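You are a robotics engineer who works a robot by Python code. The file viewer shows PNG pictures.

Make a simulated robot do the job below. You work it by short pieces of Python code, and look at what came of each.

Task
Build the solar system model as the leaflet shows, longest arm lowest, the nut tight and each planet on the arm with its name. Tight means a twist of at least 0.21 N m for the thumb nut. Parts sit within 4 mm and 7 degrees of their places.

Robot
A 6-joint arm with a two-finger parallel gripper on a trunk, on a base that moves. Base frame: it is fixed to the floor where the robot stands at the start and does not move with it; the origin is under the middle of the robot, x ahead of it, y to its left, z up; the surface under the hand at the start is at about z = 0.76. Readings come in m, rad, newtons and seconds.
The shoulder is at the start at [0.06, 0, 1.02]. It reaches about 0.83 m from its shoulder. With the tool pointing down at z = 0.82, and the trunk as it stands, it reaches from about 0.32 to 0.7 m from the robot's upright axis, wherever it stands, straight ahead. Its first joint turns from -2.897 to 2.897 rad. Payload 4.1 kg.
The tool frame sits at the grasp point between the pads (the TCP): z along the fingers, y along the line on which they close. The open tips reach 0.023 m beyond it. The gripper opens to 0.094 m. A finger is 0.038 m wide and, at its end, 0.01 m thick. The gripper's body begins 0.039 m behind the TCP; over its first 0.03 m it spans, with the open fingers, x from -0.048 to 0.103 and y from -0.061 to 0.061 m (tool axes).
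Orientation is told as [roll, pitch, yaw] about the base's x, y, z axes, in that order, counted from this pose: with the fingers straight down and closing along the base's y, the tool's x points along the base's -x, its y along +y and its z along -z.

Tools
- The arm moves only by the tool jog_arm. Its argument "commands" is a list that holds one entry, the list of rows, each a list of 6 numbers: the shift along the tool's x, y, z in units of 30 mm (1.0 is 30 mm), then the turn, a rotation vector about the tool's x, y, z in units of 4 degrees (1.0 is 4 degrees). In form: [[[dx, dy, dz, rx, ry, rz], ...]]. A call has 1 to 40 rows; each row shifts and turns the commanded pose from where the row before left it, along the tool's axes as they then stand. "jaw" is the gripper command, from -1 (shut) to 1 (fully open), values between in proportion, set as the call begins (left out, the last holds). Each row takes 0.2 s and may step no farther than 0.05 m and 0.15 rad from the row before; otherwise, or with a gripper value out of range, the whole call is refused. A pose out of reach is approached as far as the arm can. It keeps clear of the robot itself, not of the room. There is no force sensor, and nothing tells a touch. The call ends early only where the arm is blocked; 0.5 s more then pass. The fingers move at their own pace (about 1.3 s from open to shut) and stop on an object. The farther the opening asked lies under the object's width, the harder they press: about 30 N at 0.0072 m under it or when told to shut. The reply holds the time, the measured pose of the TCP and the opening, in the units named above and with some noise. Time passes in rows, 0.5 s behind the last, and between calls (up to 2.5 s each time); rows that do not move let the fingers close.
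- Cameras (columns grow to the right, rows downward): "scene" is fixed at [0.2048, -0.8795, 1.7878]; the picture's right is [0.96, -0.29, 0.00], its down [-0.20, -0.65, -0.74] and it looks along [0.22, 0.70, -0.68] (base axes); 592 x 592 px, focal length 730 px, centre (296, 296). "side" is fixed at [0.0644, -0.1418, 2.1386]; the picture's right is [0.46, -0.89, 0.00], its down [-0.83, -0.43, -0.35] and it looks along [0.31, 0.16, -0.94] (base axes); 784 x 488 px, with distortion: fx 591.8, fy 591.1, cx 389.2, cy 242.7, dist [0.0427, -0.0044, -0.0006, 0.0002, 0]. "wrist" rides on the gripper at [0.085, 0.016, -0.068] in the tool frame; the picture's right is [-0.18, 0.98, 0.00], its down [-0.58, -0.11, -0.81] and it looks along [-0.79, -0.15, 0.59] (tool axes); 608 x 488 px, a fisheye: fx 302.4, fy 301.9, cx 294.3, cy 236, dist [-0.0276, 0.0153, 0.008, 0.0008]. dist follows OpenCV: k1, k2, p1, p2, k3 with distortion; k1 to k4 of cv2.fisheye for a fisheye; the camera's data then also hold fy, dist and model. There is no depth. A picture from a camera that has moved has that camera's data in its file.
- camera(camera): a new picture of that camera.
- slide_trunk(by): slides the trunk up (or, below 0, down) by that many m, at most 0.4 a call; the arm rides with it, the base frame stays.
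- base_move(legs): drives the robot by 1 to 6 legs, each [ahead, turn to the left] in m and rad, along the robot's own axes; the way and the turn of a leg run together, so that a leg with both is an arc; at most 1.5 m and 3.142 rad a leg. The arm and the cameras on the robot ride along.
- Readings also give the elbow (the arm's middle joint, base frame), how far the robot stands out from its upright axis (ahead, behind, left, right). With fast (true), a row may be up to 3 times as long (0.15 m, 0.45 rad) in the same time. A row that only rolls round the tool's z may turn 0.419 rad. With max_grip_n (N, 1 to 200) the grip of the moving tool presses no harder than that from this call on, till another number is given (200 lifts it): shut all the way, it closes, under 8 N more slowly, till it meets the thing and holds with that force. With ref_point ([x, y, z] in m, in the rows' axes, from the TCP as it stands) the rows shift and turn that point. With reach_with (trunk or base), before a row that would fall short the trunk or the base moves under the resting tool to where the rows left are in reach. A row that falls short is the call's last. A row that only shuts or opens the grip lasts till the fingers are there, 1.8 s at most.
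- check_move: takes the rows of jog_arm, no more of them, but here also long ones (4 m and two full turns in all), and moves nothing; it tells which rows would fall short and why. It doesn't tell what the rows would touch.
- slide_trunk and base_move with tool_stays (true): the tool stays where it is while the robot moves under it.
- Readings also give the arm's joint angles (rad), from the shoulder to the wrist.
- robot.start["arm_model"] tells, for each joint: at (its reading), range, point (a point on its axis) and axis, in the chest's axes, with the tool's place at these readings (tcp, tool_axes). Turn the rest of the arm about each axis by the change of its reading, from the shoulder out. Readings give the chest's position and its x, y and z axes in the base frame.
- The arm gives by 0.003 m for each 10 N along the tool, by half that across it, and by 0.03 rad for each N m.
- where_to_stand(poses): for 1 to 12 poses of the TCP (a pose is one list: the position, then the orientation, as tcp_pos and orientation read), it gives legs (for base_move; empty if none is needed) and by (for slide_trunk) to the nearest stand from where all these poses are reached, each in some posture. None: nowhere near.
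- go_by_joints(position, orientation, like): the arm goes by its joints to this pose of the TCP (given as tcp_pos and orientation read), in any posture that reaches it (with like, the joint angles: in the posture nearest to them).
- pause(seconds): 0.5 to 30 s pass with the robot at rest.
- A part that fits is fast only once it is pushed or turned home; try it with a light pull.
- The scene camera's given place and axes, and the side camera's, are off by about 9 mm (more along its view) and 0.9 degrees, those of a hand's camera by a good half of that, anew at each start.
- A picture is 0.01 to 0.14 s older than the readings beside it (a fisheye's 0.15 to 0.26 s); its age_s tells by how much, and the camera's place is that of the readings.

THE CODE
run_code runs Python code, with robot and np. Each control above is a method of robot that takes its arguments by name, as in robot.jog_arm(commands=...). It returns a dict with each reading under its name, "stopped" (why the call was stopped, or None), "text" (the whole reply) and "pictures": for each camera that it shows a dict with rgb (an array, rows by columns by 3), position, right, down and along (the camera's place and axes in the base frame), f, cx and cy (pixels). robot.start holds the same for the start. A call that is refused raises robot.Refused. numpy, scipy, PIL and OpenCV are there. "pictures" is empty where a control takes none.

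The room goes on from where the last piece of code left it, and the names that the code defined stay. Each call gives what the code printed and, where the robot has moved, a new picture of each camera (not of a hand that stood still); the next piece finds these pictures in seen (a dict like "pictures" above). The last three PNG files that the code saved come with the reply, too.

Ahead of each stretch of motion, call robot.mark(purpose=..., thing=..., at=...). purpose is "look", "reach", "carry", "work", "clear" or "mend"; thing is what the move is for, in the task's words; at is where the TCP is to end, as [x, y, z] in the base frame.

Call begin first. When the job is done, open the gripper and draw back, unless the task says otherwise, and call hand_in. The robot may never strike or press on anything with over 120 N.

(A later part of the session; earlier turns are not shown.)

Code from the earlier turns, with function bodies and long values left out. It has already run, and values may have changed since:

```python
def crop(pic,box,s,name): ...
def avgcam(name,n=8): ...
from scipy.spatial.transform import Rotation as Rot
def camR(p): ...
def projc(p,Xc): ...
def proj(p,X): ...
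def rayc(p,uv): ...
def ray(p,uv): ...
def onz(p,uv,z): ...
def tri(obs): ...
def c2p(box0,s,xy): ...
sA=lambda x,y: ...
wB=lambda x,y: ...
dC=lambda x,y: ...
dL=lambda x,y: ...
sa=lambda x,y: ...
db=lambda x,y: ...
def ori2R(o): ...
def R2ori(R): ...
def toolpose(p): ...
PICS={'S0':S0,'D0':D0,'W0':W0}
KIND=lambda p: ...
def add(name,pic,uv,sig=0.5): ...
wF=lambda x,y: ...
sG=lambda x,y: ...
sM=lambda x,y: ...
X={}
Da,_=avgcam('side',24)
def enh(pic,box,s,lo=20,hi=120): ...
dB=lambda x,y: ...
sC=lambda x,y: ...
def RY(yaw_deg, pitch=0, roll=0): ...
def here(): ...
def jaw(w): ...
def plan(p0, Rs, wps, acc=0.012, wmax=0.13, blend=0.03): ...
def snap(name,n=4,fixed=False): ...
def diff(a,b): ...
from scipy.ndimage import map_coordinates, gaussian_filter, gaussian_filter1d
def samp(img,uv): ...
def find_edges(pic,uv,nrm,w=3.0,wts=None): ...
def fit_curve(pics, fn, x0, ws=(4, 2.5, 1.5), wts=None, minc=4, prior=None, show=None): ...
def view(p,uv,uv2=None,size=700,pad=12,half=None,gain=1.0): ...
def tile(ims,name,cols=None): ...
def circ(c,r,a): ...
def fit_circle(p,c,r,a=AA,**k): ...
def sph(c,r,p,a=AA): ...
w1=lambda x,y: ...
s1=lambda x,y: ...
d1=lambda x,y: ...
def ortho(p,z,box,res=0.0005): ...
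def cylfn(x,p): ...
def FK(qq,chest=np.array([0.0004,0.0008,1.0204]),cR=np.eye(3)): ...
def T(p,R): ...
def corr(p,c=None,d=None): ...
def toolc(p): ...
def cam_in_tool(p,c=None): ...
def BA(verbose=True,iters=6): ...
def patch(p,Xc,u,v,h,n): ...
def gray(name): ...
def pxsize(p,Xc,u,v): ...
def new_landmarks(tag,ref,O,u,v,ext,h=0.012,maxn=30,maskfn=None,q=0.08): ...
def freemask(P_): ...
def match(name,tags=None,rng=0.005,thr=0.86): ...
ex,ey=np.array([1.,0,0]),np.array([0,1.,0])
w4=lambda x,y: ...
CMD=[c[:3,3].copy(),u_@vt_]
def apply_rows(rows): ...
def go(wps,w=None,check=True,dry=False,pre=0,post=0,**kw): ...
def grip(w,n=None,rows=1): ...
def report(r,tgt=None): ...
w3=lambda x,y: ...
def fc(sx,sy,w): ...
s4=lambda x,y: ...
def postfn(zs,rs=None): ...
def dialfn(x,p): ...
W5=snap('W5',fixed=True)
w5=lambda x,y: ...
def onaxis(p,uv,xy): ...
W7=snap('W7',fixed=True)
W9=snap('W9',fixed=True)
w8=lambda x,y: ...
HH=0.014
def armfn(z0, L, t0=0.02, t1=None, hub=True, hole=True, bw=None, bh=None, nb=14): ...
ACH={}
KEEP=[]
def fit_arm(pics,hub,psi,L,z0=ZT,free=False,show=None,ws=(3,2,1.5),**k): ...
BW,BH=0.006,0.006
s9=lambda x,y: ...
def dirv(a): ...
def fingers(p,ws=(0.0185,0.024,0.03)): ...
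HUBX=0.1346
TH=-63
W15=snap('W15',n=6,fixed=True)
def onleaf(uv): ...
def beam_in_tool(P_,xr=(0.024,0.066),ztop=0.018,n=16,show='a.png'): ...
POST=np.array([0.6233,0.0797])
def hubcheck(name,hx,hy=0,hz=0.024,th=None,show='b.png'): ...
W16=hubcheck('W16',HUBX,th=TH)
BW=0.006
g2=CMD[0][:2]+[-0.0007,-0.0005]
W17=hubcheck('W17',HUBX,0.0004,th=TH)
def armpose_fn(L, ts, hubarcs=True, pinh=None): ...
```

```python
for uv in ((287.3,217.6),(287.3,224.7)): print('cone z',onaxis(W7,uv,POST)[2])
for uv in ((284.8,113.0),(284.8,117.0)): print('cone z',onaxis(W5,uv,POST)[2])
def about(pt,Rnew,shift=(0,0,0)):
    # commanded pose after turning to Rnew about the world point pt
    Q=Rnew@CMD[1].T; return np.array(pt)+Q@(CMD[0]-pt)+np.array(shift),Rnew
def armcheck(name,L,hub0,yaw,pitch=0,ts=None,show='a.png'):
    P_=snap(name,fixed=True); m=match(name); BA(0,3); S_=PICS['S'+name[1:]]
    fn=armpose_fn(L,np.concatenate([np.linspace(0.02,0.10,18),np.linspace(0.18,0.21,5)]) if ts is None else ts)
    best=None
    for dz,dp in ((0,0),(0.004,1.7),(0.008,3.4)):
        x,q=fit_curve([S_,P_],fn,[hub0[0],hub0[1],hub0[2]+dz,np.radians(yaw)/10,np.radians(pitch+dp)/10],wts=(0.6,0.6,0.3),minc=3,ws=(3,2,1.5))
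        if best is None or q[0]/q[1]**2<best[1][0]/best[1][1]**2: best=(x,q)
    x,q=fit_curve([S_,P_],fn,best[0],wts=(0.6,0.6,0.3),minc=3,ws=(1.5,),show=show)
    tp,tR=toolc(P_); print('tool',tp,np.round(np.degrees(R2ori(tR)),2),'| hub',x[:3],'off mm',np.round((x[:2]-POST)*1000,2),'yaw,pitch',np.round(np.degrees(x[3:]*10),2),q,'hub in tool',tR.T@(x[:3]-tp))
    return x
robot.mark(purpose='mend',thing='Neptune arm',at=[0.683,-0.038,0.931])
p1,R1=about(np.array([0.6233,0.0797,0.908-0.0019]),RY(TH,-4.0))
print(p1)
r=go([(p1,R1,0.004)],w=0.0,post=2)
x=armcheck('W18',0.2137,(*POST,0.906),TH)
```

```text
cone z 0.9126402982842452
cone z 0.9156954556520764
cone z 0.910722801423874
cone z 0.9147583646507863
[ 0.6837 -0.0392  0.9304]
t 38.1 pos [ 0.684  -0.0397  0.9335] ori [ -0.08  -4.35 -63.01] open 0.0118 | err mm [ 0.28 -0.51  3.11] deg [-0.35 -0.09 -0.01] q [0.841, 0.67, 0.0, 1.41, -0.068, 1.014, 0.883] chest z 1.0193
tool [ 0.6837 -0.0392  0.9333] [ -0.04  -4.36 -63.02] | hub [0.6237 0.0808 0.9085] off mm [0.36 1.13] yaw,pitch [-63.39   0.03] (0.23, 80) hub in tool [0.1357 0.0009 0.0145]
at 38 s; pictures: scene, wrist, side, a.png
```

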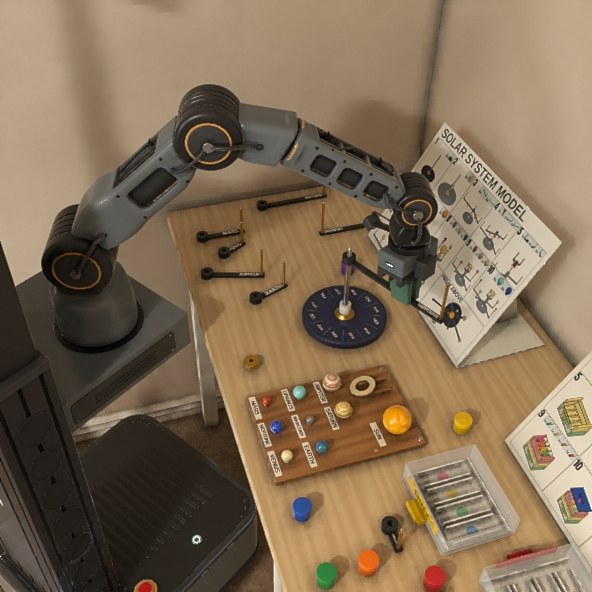

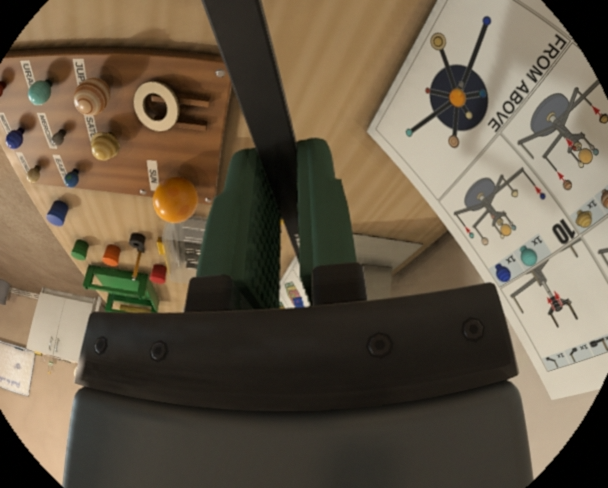

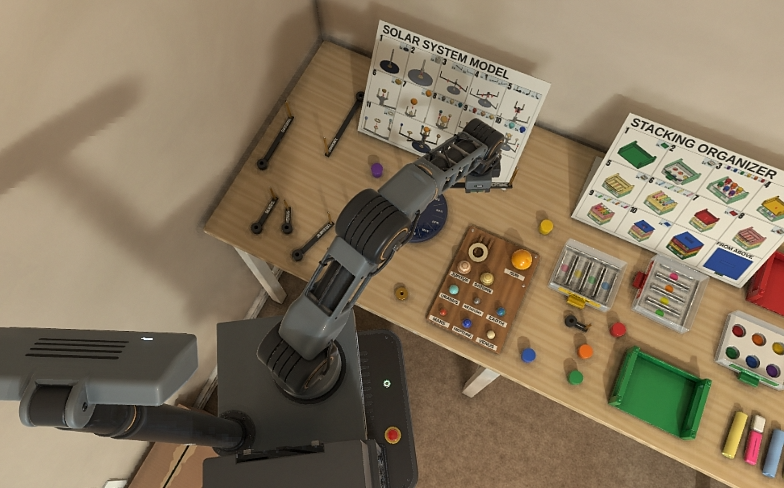

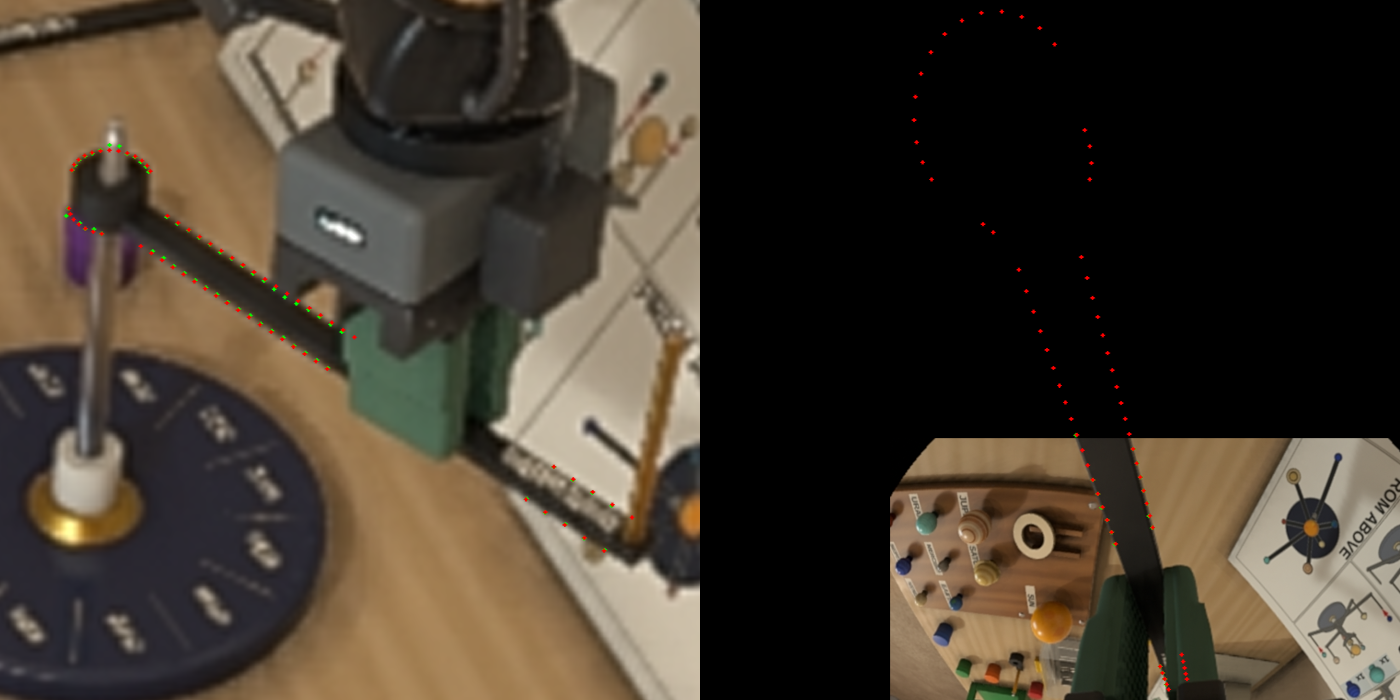

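```python
robot.mark(purpose='carry',thing='Neptune arm',at=[0.684,-0.039,0.826])
r=go([(CMD[0]+[0,0,-0.004],None,0.003)],post=2)
x=armcheck('W19',0.2137,(*POST,0.904),TH)
```

```text
t 39.0 pos [ 0.6834 -0.0384  0.929 ] ori [  0.04  -3.98 -63.03] open 0.0118 | err mm [-0.3   0.8   2.59] deg [ 0.03 -0.03 -0.02] q [0.843, 0.677, 0.0, 1.41, -0.065, 1.009, 0.88] chest z 1.0193
tool [ 0.6834 -0.0391  0.9287] [ -0.01  -4.05 -62.99] | hub [0.6236 0.0806 0.9049] off mm [0.3  0.91] yaw,pitch [-63.38   0.29] (0.26, 79) hub in tool [0.1351 0.0011 0.0143]
at 39 s; pictures: scene, wrist, side, a.png
```

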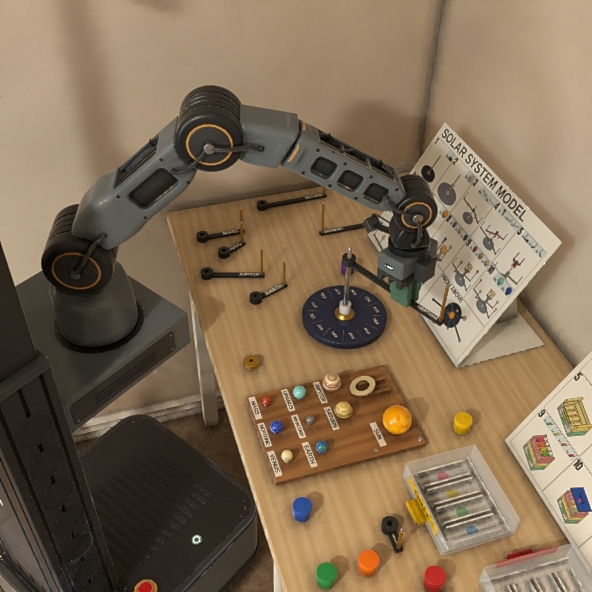

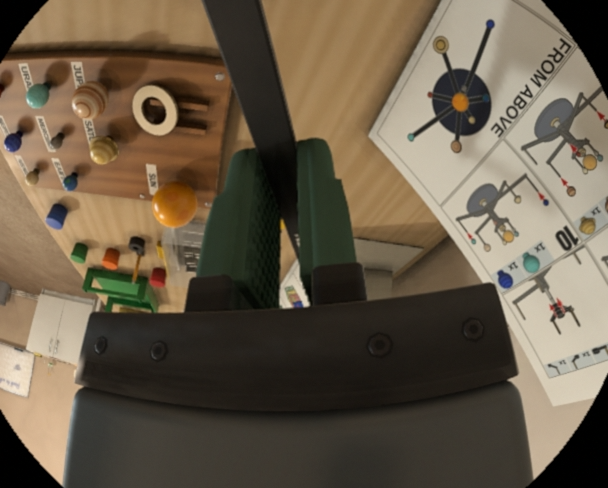

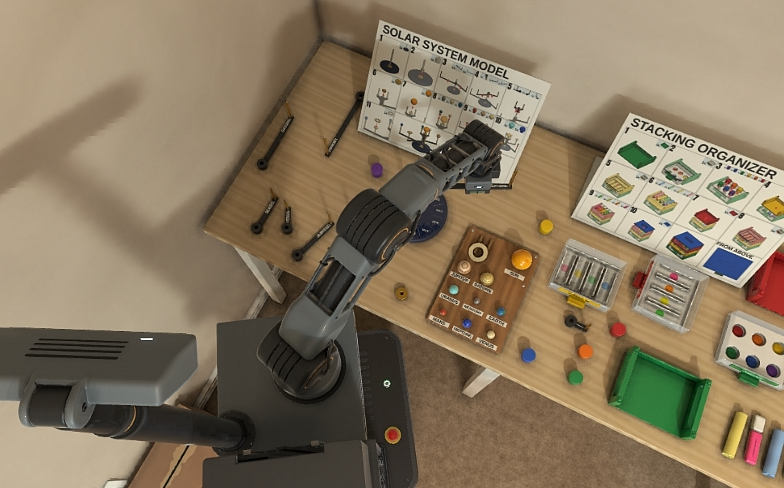

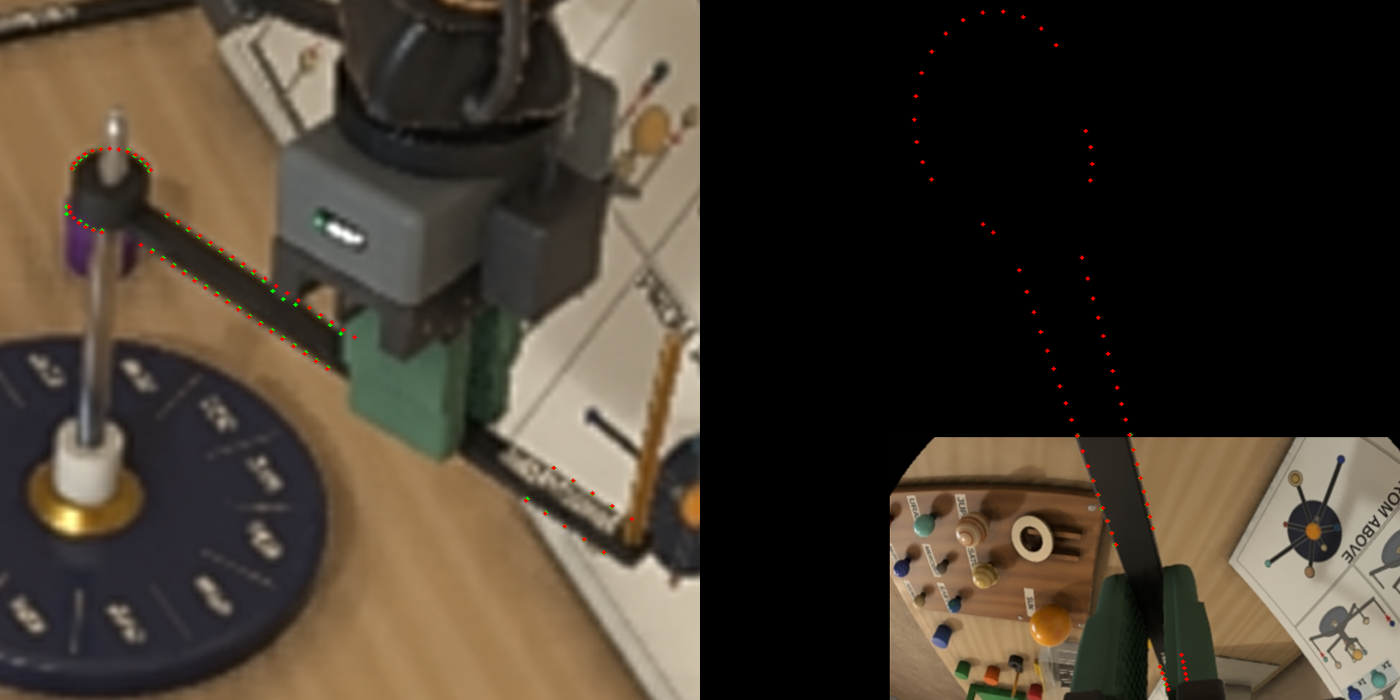

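```python
def beam_px(P_,rows=(4,12,20,28,36)):
    g=P_['rgb'].astype(float).sum(2); out=[]
    for y in rows:
        pr=gaussian_filter1d(g[y-2:y+3].mean(0),1.0,order=1); l=185+np.argmin(pr[185:240]); r_=245+np.argmax(pr[245:290])
        f=lambda i:i+0.5*(pr[i-1]-pr[i+1])/(pr[i-1]-2*pr[i]+pr[i+1]); out.append((f(l),f(r_)))
    return np.mean(out,0)
print([beam_px(PICS[n_]).round(2) for n_ in ('W15','W16','W17','W18','W19')])
ref=beam_px(PICS['W19'])
r=go([(CMD[0]+[0,0,-0.015],None,0.006)],post=1)
b=beam_px(avgcam('wrist',3)[0]); print(b-ref)
if abs(b[0]-ref[0])<1.0:
    r=go([(CMD[0]+[0,0,-0.03],None,0.008)],post=2)
x=armcheck('W20',0.2137,(*POST,here()[0][2]-0.0238),TH); print(beam_px(PICS['W20'])-ref)
```

```text
[array([215.33, 266.85]), array([215.34, 266.89]), array([208.79, 265.22]), array([208.92, 265.41]), array([209.03, 265.5 ])]
t 39.9 pos [ 0.6842 -0.0386  0.9149] ori [ -0.15  -4.03 -62.77] open 0.0118 | err mm [0.51 0.57 3.52] deg [-0.09  0.12  0.22] q [0.841, 0.7, 0.0, 1.419, -0.066, 0.977, 0.88] chest z 1.0193
[ 0.0919 -0.0619]
t 41.4 pos [ 0.6826 -0.0393  0.8824] ori [  0.02  -4.05 -62.96] open 0.0118 | err mm [-1.1  -0.05  1.  ] deg [-0.04 -0.04  0.04] q [0.843, 0.747, 0.0, 1.438, -0.068, 0.911, 0.887] chest z 1.0193
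tool [ 0.6831 -0.0391  0.8833] [ -0.01  -4.11 -62.95] | hub [0.6234 0.0801 0.86  ] off mm [0.09 0.38] yaw,pitch [-63.31   0.42] (0.29, 65) hub in tool [0.1346 0.001  0.0136]
[0.5624 0.0656]
at 41 s; pictures: scene, wrist, side, a.png
```

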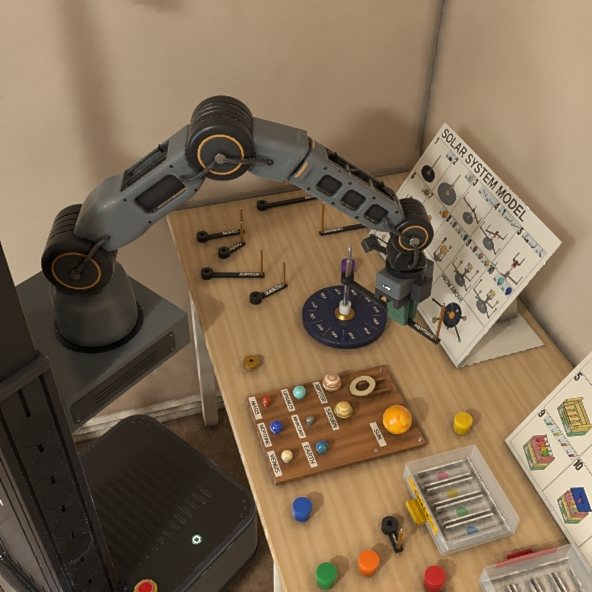

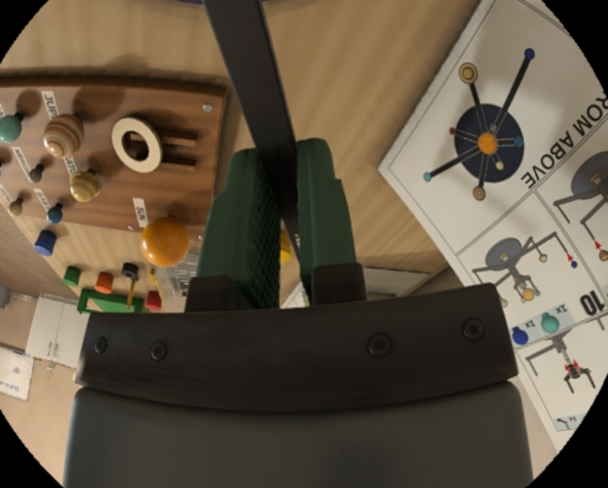

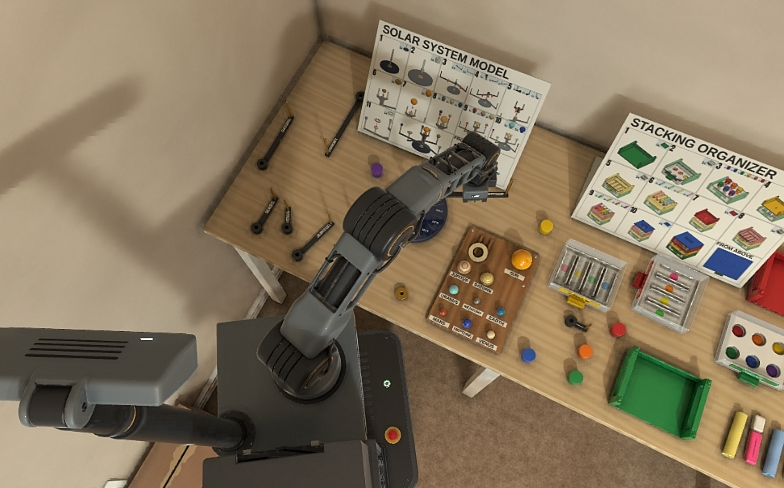

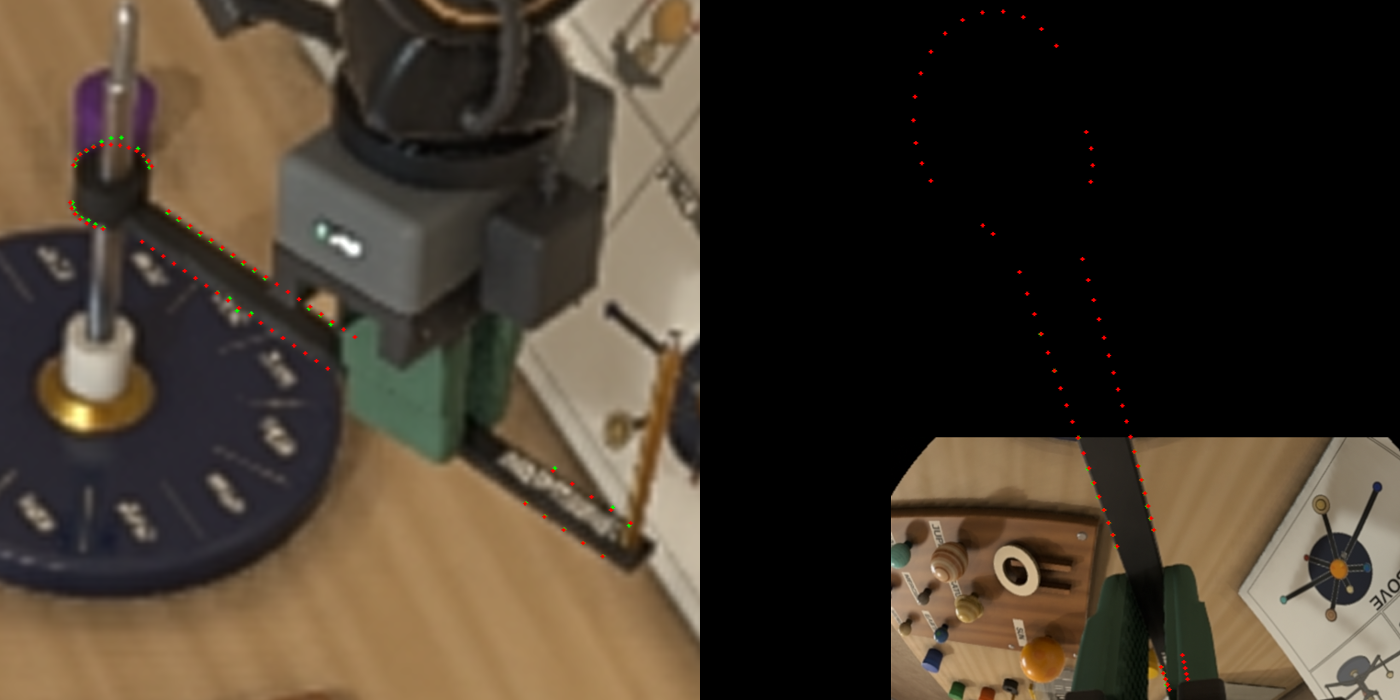

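```python
r=go([((CMD[0][0]+0.0002,CMD[0][1],0.8225),None,0.011)],post=2,acc=0.006)
x=armcheck('W21',0.2137,(*POST,here()[0][2]-0.0238),TH); print(beam_px(PICS['W21'])-ref)
crop(PICS['S21'],(295,235,455,365),8,'b.png')
```

```text
t 43.6 pos [ 0.684  -0.0393  0.8254] ori [ -0.1   -3.94 -62.86] open 0.0118 | err mm [ 0.08 -0.06  2.93] deg [0.01 0.12 0.13] q [0.841, 0.853, 0.0, 1.443, -0.075, 0.801, 0.897] chest z 1.0193
tool [ 0.6838 -0.0393  0.8247] [ -0.08  -3.89 -62.88] | hub [0.6255 0.077  0.8094] off mm [ 2.22 -2.72] yaw,pitch [-63.24   2.77] (0.22, 61) hub in tool [0.1308 0.0011 0.0065]
[ 2.1977 -1.869 ]
at 44 s; pictures: scene, wrist, side, a.png, b.png
```

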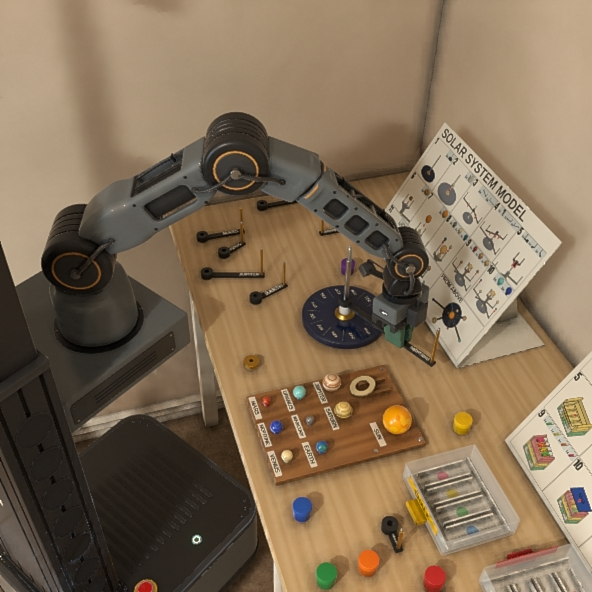

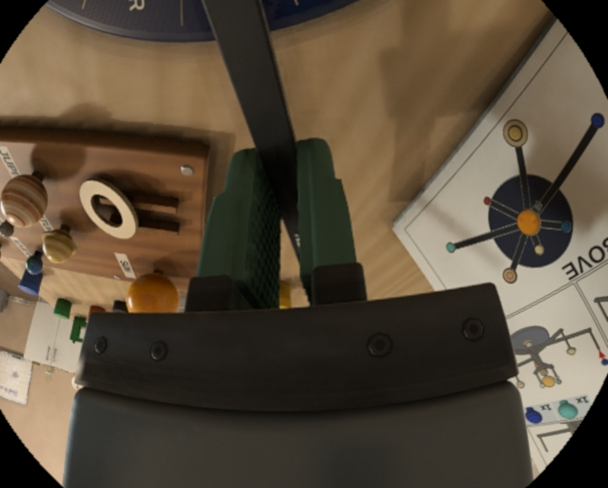

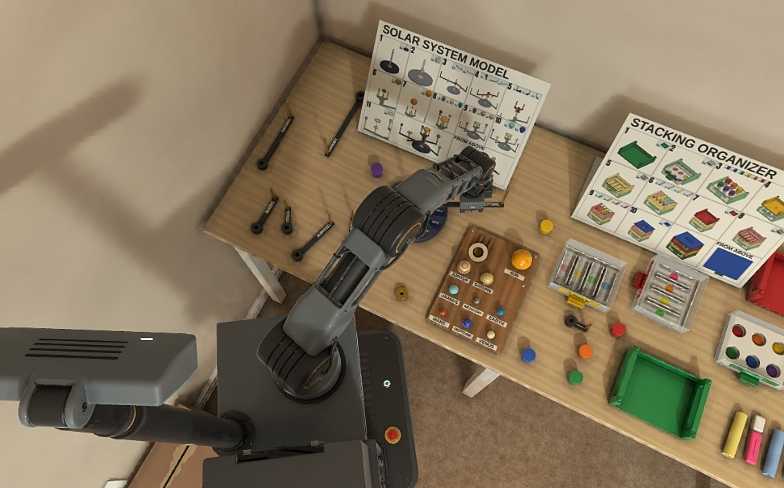

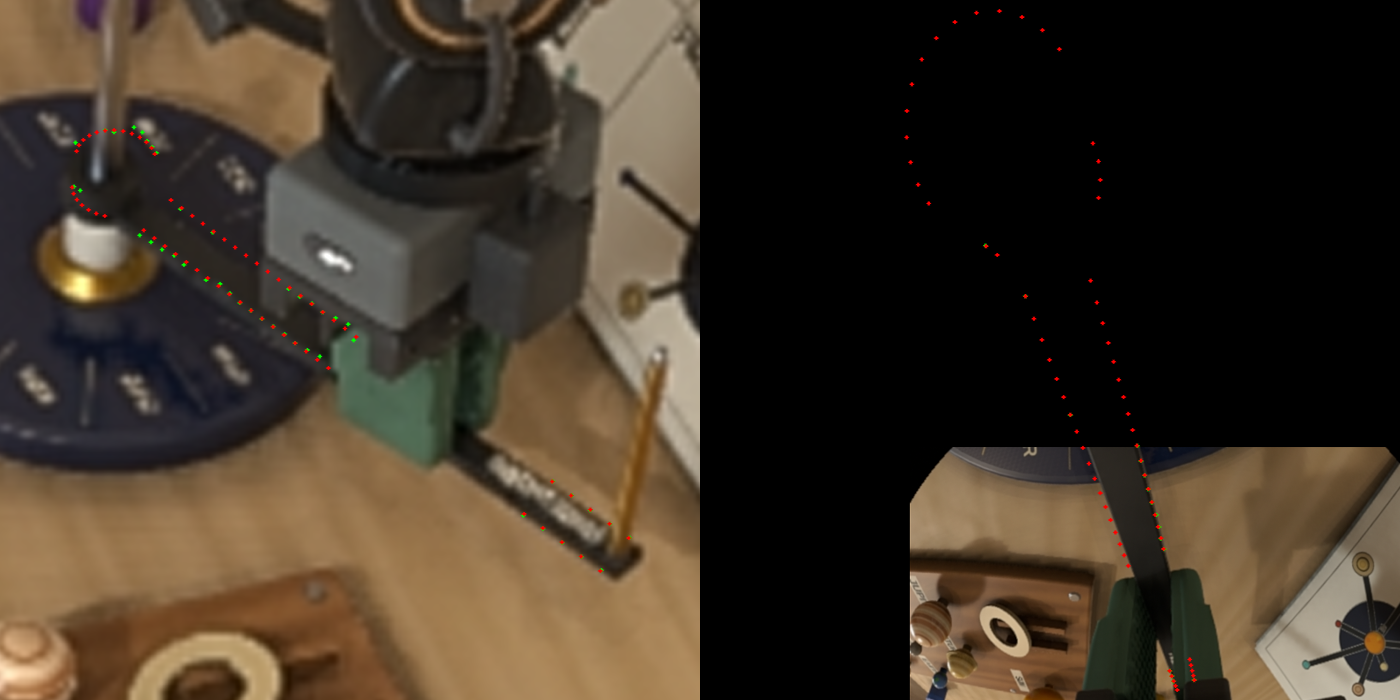

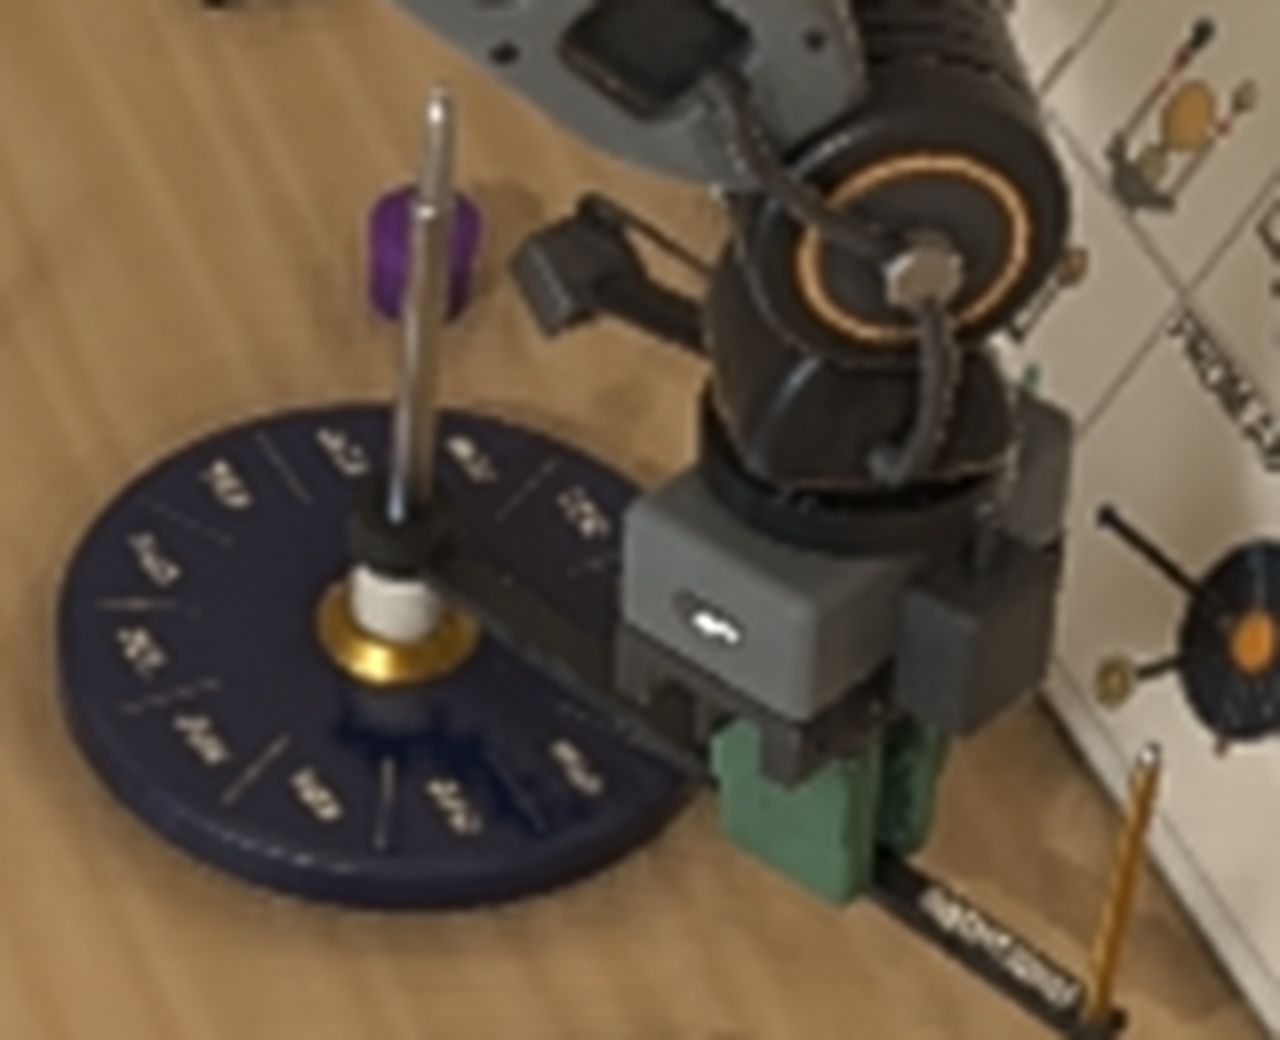

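```python
S21=PICS['S21']; Sc=corr(S21); v=Sc['position'][:2]-POST; a0=np.arctan2(v[1],v[0])
aa=a0+np.linspace(-0.6,0.3,8)
def arcz(p,r,z0,wts,aa=aa,ws=(3,2)):
    return fit_curve(p,lambda x,_:circ((*POST,x[0]),r,aa),[z0],wts=wts,minc=3,ws=ws)
print('hub bottom',arcz(S21,0.013,0.8015,(0.6,0.6,0.6)),'spacer bottom',arcz(S21,0.011,0.7813,(0,-0.3,-1)))
def beam_px2(P_,rows):
    g=P_['rgb'].astype(float).sum(2); out=[]
    for y in rows:
        pr=gaussian_filter1d(g[y-2:y+3].mean(0),1.0,order=1); c=int(204+y*0.33); l=c-8+np.argmin(pr[c-8:c+10]); c=int(261+y*0.245); r_=c-6+np.argmax(pr[c-6:c+8])
        f=lambda i:i+0.5*(pr[i-1]-pr[i+1])/(pr[i-1]-2*pr[i]+pr[i+1]); out.append((f(l),f(r_)))
    return np.mean(out,0).round(2)
for n_ in ('W16','W17','W19','W20','W21'): print(n_,beam_px2(PICS[n_],(50,56,62,68)))
s21=lambda x,y:c2p((295,235),8,(x,y))
pinxy=POST+0.2137*dirv(-63); print('pin tip',onaxis(S21,s21(1150,748),pinxy),'pin foot',onaxis(S21,s21(1097,1015),pinxy),pinxy)
```

```text
hub bottom (array([0.8027]), (0.03, 8)) spacer bottom (array([0.7819]), (0.18, 8))
W16 [229.25 276.46]
W17 [223.49 274.97]
W19 [224.95 275.21]
W20 [223.18 275.29]
W21 [223.29 275.18]
pin tip [ 0.7205 -0.1108  0.8899] pin foot [ 0.7211 -0.1112  0.8048] [ 0.7203 -0.1107]
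at 44 s; pictures: none, as the robot has not moved
```

```python
URA=dict(hub=X['urhub'][:2].copy(),psi=180.8,L=0.1912)
g=X['urpinb'][:2]+0.055*dirv(0.8); print(g)
robot.mark(purpose='clear',thing='Neptune arm',at=[0.684,-0.039,0.97])
r=go([((CMD[0][0]+0.002,CMD[0][1]-0.004,0.90),RY(TH,-1),0.03)],w=0.04,pre=2) if False else None
rows1=[((CMD[0][0]+0.001,CMD[0][1]-0.002,0.88),RY(TH,-2),0.03),((0.685,-0.04,1.0),RY(TH+6),0.04,0.035),((0.70,0.22,1.0),RY(-12),0.045,0.06),((*g,0.93),RY(0.8),0.04,0.04),((*g,0.875),None,0.025)]
# first part: let go and rise; second part: reach
rows,PP,RM=plan(CMD[0],CMD[1],rows1); rows=[[0.]*6]*3+rows+[[0.]*6]*2
print(len(rows),robot.check_move(commands=[rows])['text']); print(PP[4:16])
```

```text
[0.7233 0.3533]
25 every row is in reach
[[ 0.6849 -0.041   0.9036]
 [ 0.6849 -0.0406  0.9422]
 [ 0.6851 -0.0379  0.9807]
 [ 0.6866 -0.0116  0.9997]
 [ 0.689   0.0292  1.    ]
 [ 0.6914  0.0709  1.    ]
 [ 0.6938  0.1127  1.    ]
 [ 0.6962  0.1544  1.    ]
 [ 0.6991  0.1954  0.9975]
 [ 0.7031  0.2322  0.9892]
 [ 0.7083  0.2678  0.9749]
 [ 0.7143  0.3017  0.9571]]
at 44 s; pictures: scene, wrist, side
```

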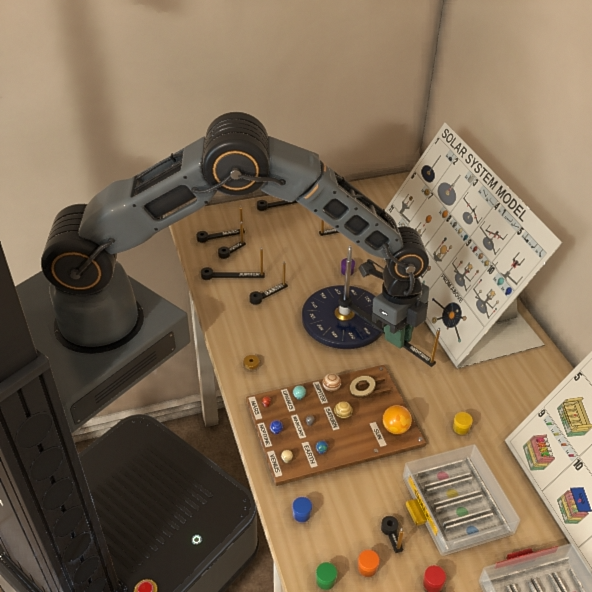

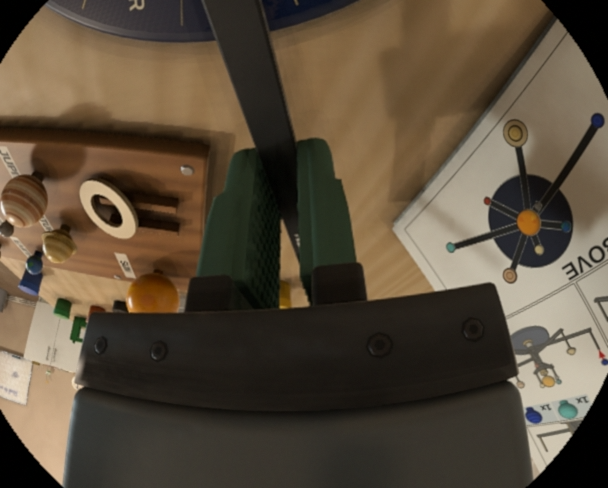

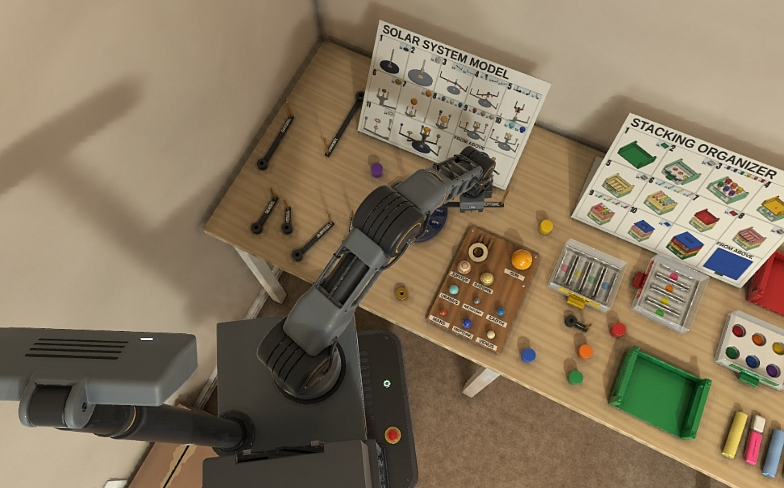

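```python
robot.mark(purpose='clear',thing='Neptune arm',at=[0.685,-0.04,0.97])
r=go([((CMD[0][0]+0.001,CMD[0][1]-0.002,0.88),RY(TH,-2),0.03),((0.685,-0.04,0.975),RY(TH+3),0.04)],w=0.04,pre=3)
robot.mark(purpose='reach',thing='Uranus arm',at=[*g,0.784])
r=go([((0.69,0.03,1.0),RY(-45),0.045,0.04),((0.70,0.22,0.995),RY(-12),0.045,0.06),((*g,0.93),RY(0.8),0.04,0.04),((*g,0.865),None,0.025)],post=3)
W22=snap('W22',n=8,fixed=True); crop(W22,(100,0,500,330),3.5,'a.png'); crop(PICS['S22'],(295,235,455,375),8,'b.png')
```

```text
t 46.8 pos [ 0.6836 -0.0392  0.9776] ori [  0.31  -0.16 -59.97] open 0.0397 | err mm [-1.4   0.82  2.56] deg [ 0.01 -0.35  0.03] q [0.859, 0.646, 0.0, 1.309, 0.0, 1.18, 0.777] chest z 1.0193
t 50.7 pos [0.7228 0.3522 0.866 ] ori [-0.   -0.02  0.74] open 0.0397 | err mm [-0.43 -1.13  1.02] deg [-0.   -0.02 -0.06] q [0.175, 1.063, 0.0, 0.906, 0.0, 1.171, 0.401] chest z 1.0193
at 51 s; pictures: scene, wrist, side, a.png, b.png
```

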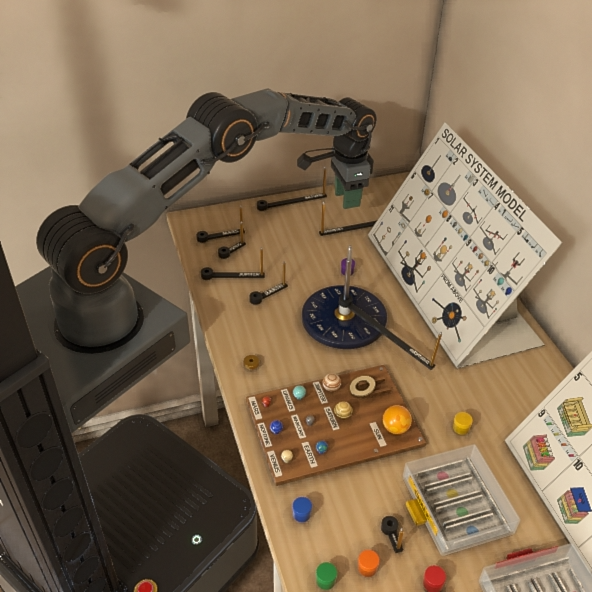

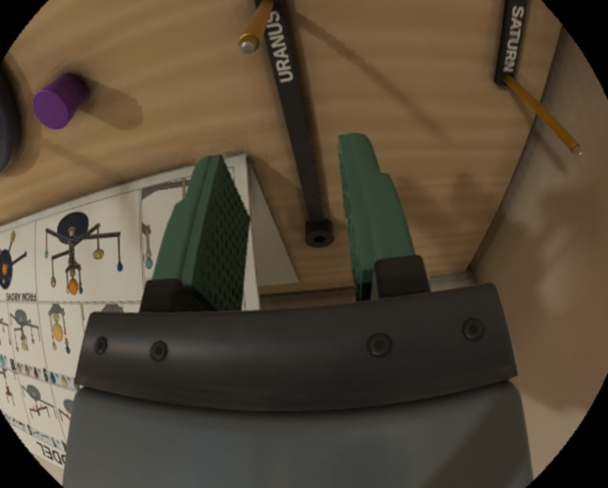

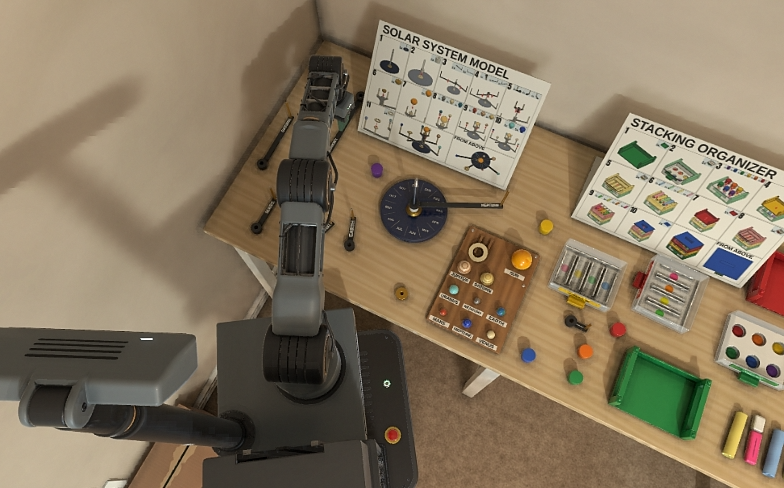

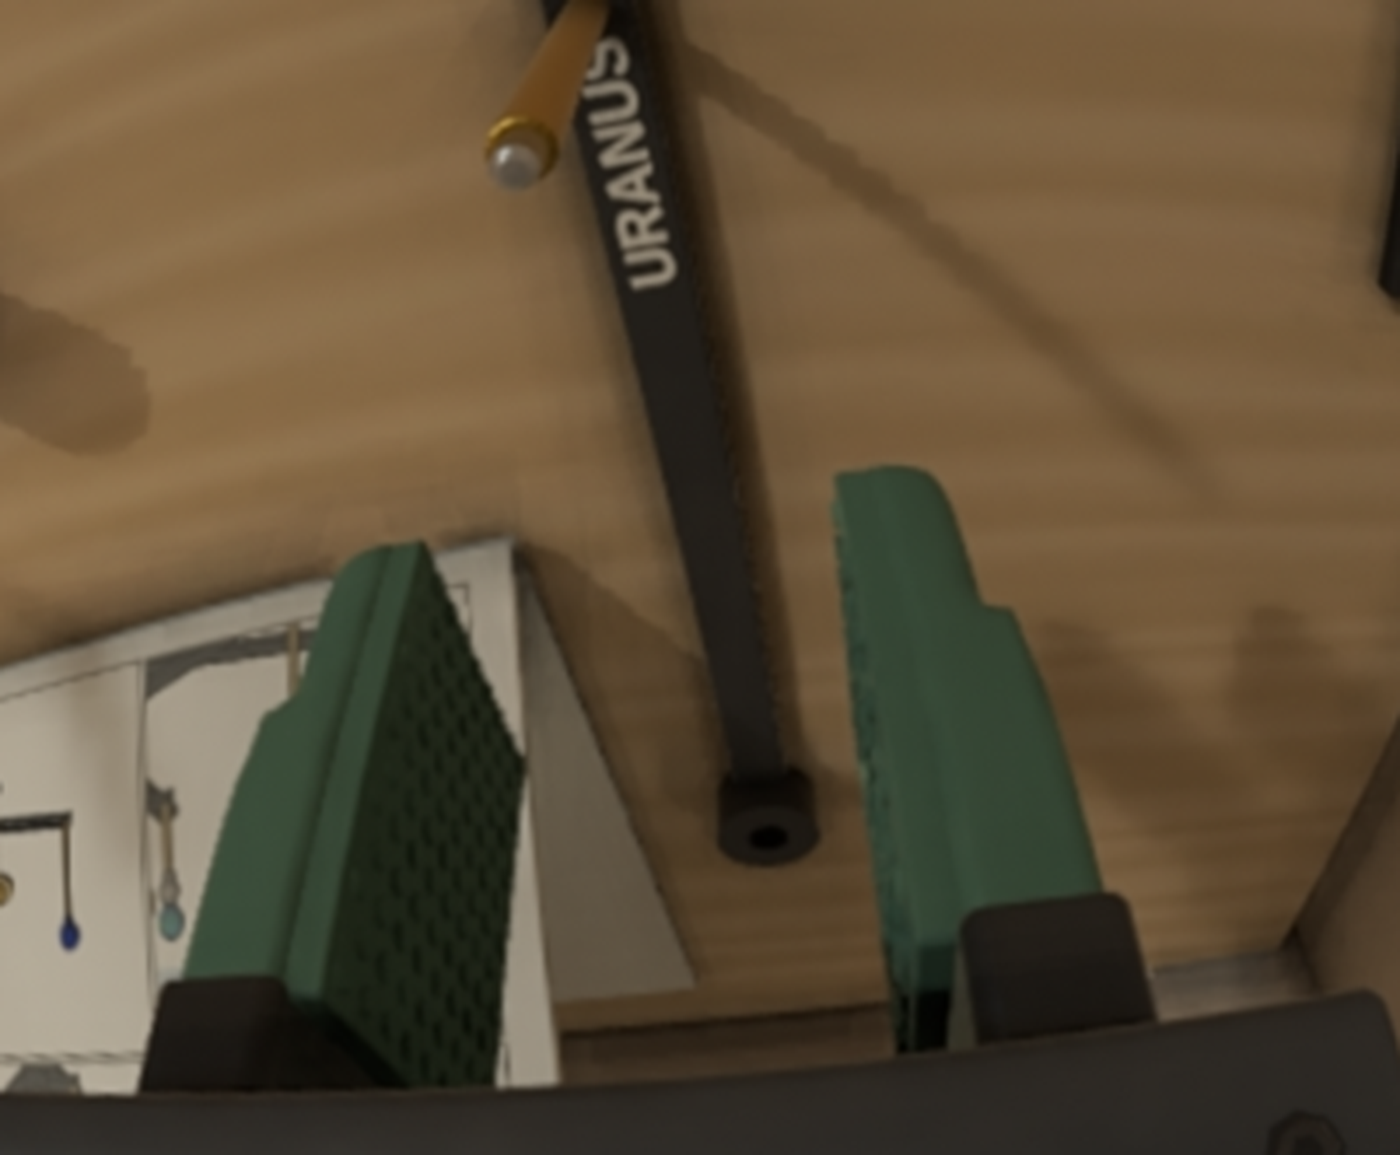

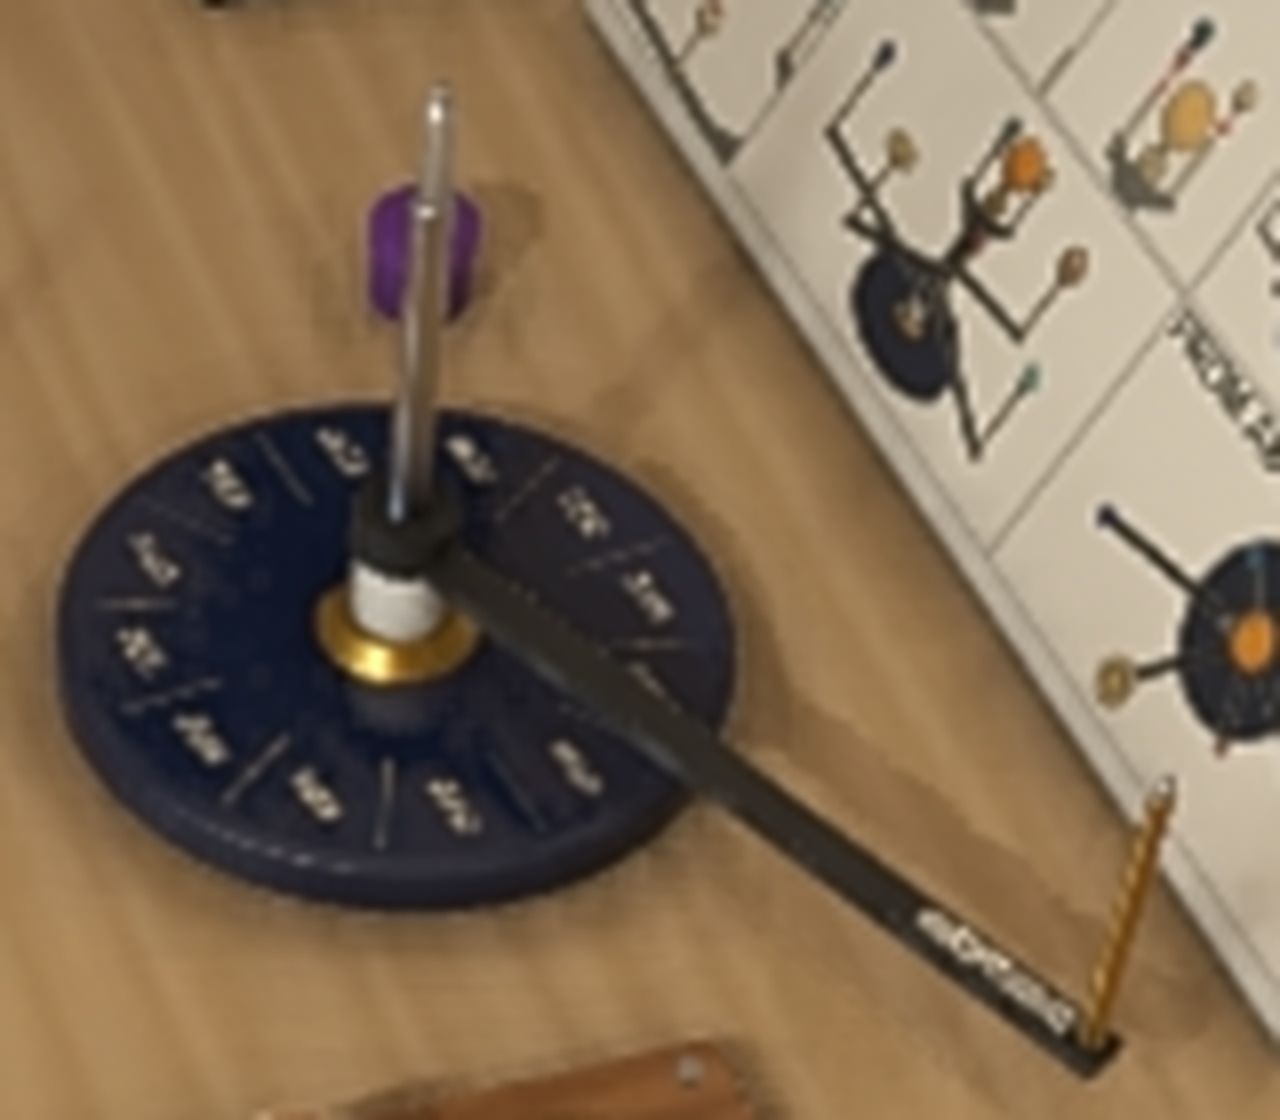

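```python
print(match('W22'))
c_,rr,q_=fit_circle(W22,onz(corr(W22),w4(769,836),0.7737),0.0051,minc=1,ws=(2,1.5)); print(c_,rr,q_); add('urhub','W22',proj(corr(W22),c_),0.25)
c_,rr,q_=fit_circle(W9,onz(corr(W9),w1(769,574),0.7737),0.0051,minc=1,ws=(1.5,1.5)); print(c_,rr,q_); add('urhub','W9',proj(corr(W9),c_),0.3)
add('urpin','W22',w4(516,165),0.5); add('leaf3','W22',w4(512,539),0.8); add('satpin','W22',(578.3,151),0.8); add('satpinb','W22',(506.5,78),1)
print(new_landmarks('U','W22',(0,0,0.7658),ex,ey,(0.66,0.74,0.33,0.50),h=0.005,maxn=5,maskfn=lambda G:(np.abs(G[...,1]-0.3535)<0.008)&(G[...,0]>0.684)|(np.abs(G[...,1]-0.489)<0.008)&(G[...,0]<0.716)))
print(match('W9',tags=('U',)))
sd=BA(0); print(W22['dpose']*1000,[(k,X[k],sd[k]) for k in ('urhub','urpin','urpinb')])
for ps in ([W22],[W9],[Da],[PICS['D21']],[W22,W9,Da]): print('ura',fit_arm(ps,X['urhub'],180.8,0.1912,t1=0.165,show='a.png'))
tp,tR=toolc(W22); print(tp,np.degrees(R2ori(tR)))
print('wall',[onz(corr(W22),uv,0.76) for uv in ((558,35),(520,150),(472,262))])
```

```text
18
[0.8601 0.3539 0.7737] 0.0048280787954957955 (0.08, 48)
[0.8598 0.3549 0.7737] 0.004426549072766067 (0.15, 48)
4
0
[ 0.4881  0.4279 -0.5778 -0.185   0.1707  1.0571] [('urhub', array([0.8602, 0.3545, 0.7734]), array([0.0012, 0.0005, 0.0009])), ('urpin', array([0.6678, 0.3521, 0.8473]), array([0.0006, 0.0004, 0.0011])), ('urpinb', array([0.668 , 0.3522, 0.7639]), array([0.0007, 0.0006, 0.0014]))]
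ura (array([  0.8597,   0.3543, 180.8922]), (0.12, 53))
ura (array([  0.8599,   0.3547, 180.7447]), (0.19, 58))
ura (array([  0.8597,   0.3549, 180.7786]), (0.11, 53))
ura (array([  0.8597,   0.3549, 180.796 ]), (0.13, 53))
ura (array([  0.8598,   0.3545, 180.9072]), (0.2, 162))
[0.7233 0.3526 0.8654] [-0.0153 -0.0052  0.8001]
wall [array([0.6859, 0.532 , 0.76  ]), array([0.7853, 0.5314, 0.76  ]), array([0.963 , 0.5401, 0.76  ])]
at 51 s; pictures: a.png
```

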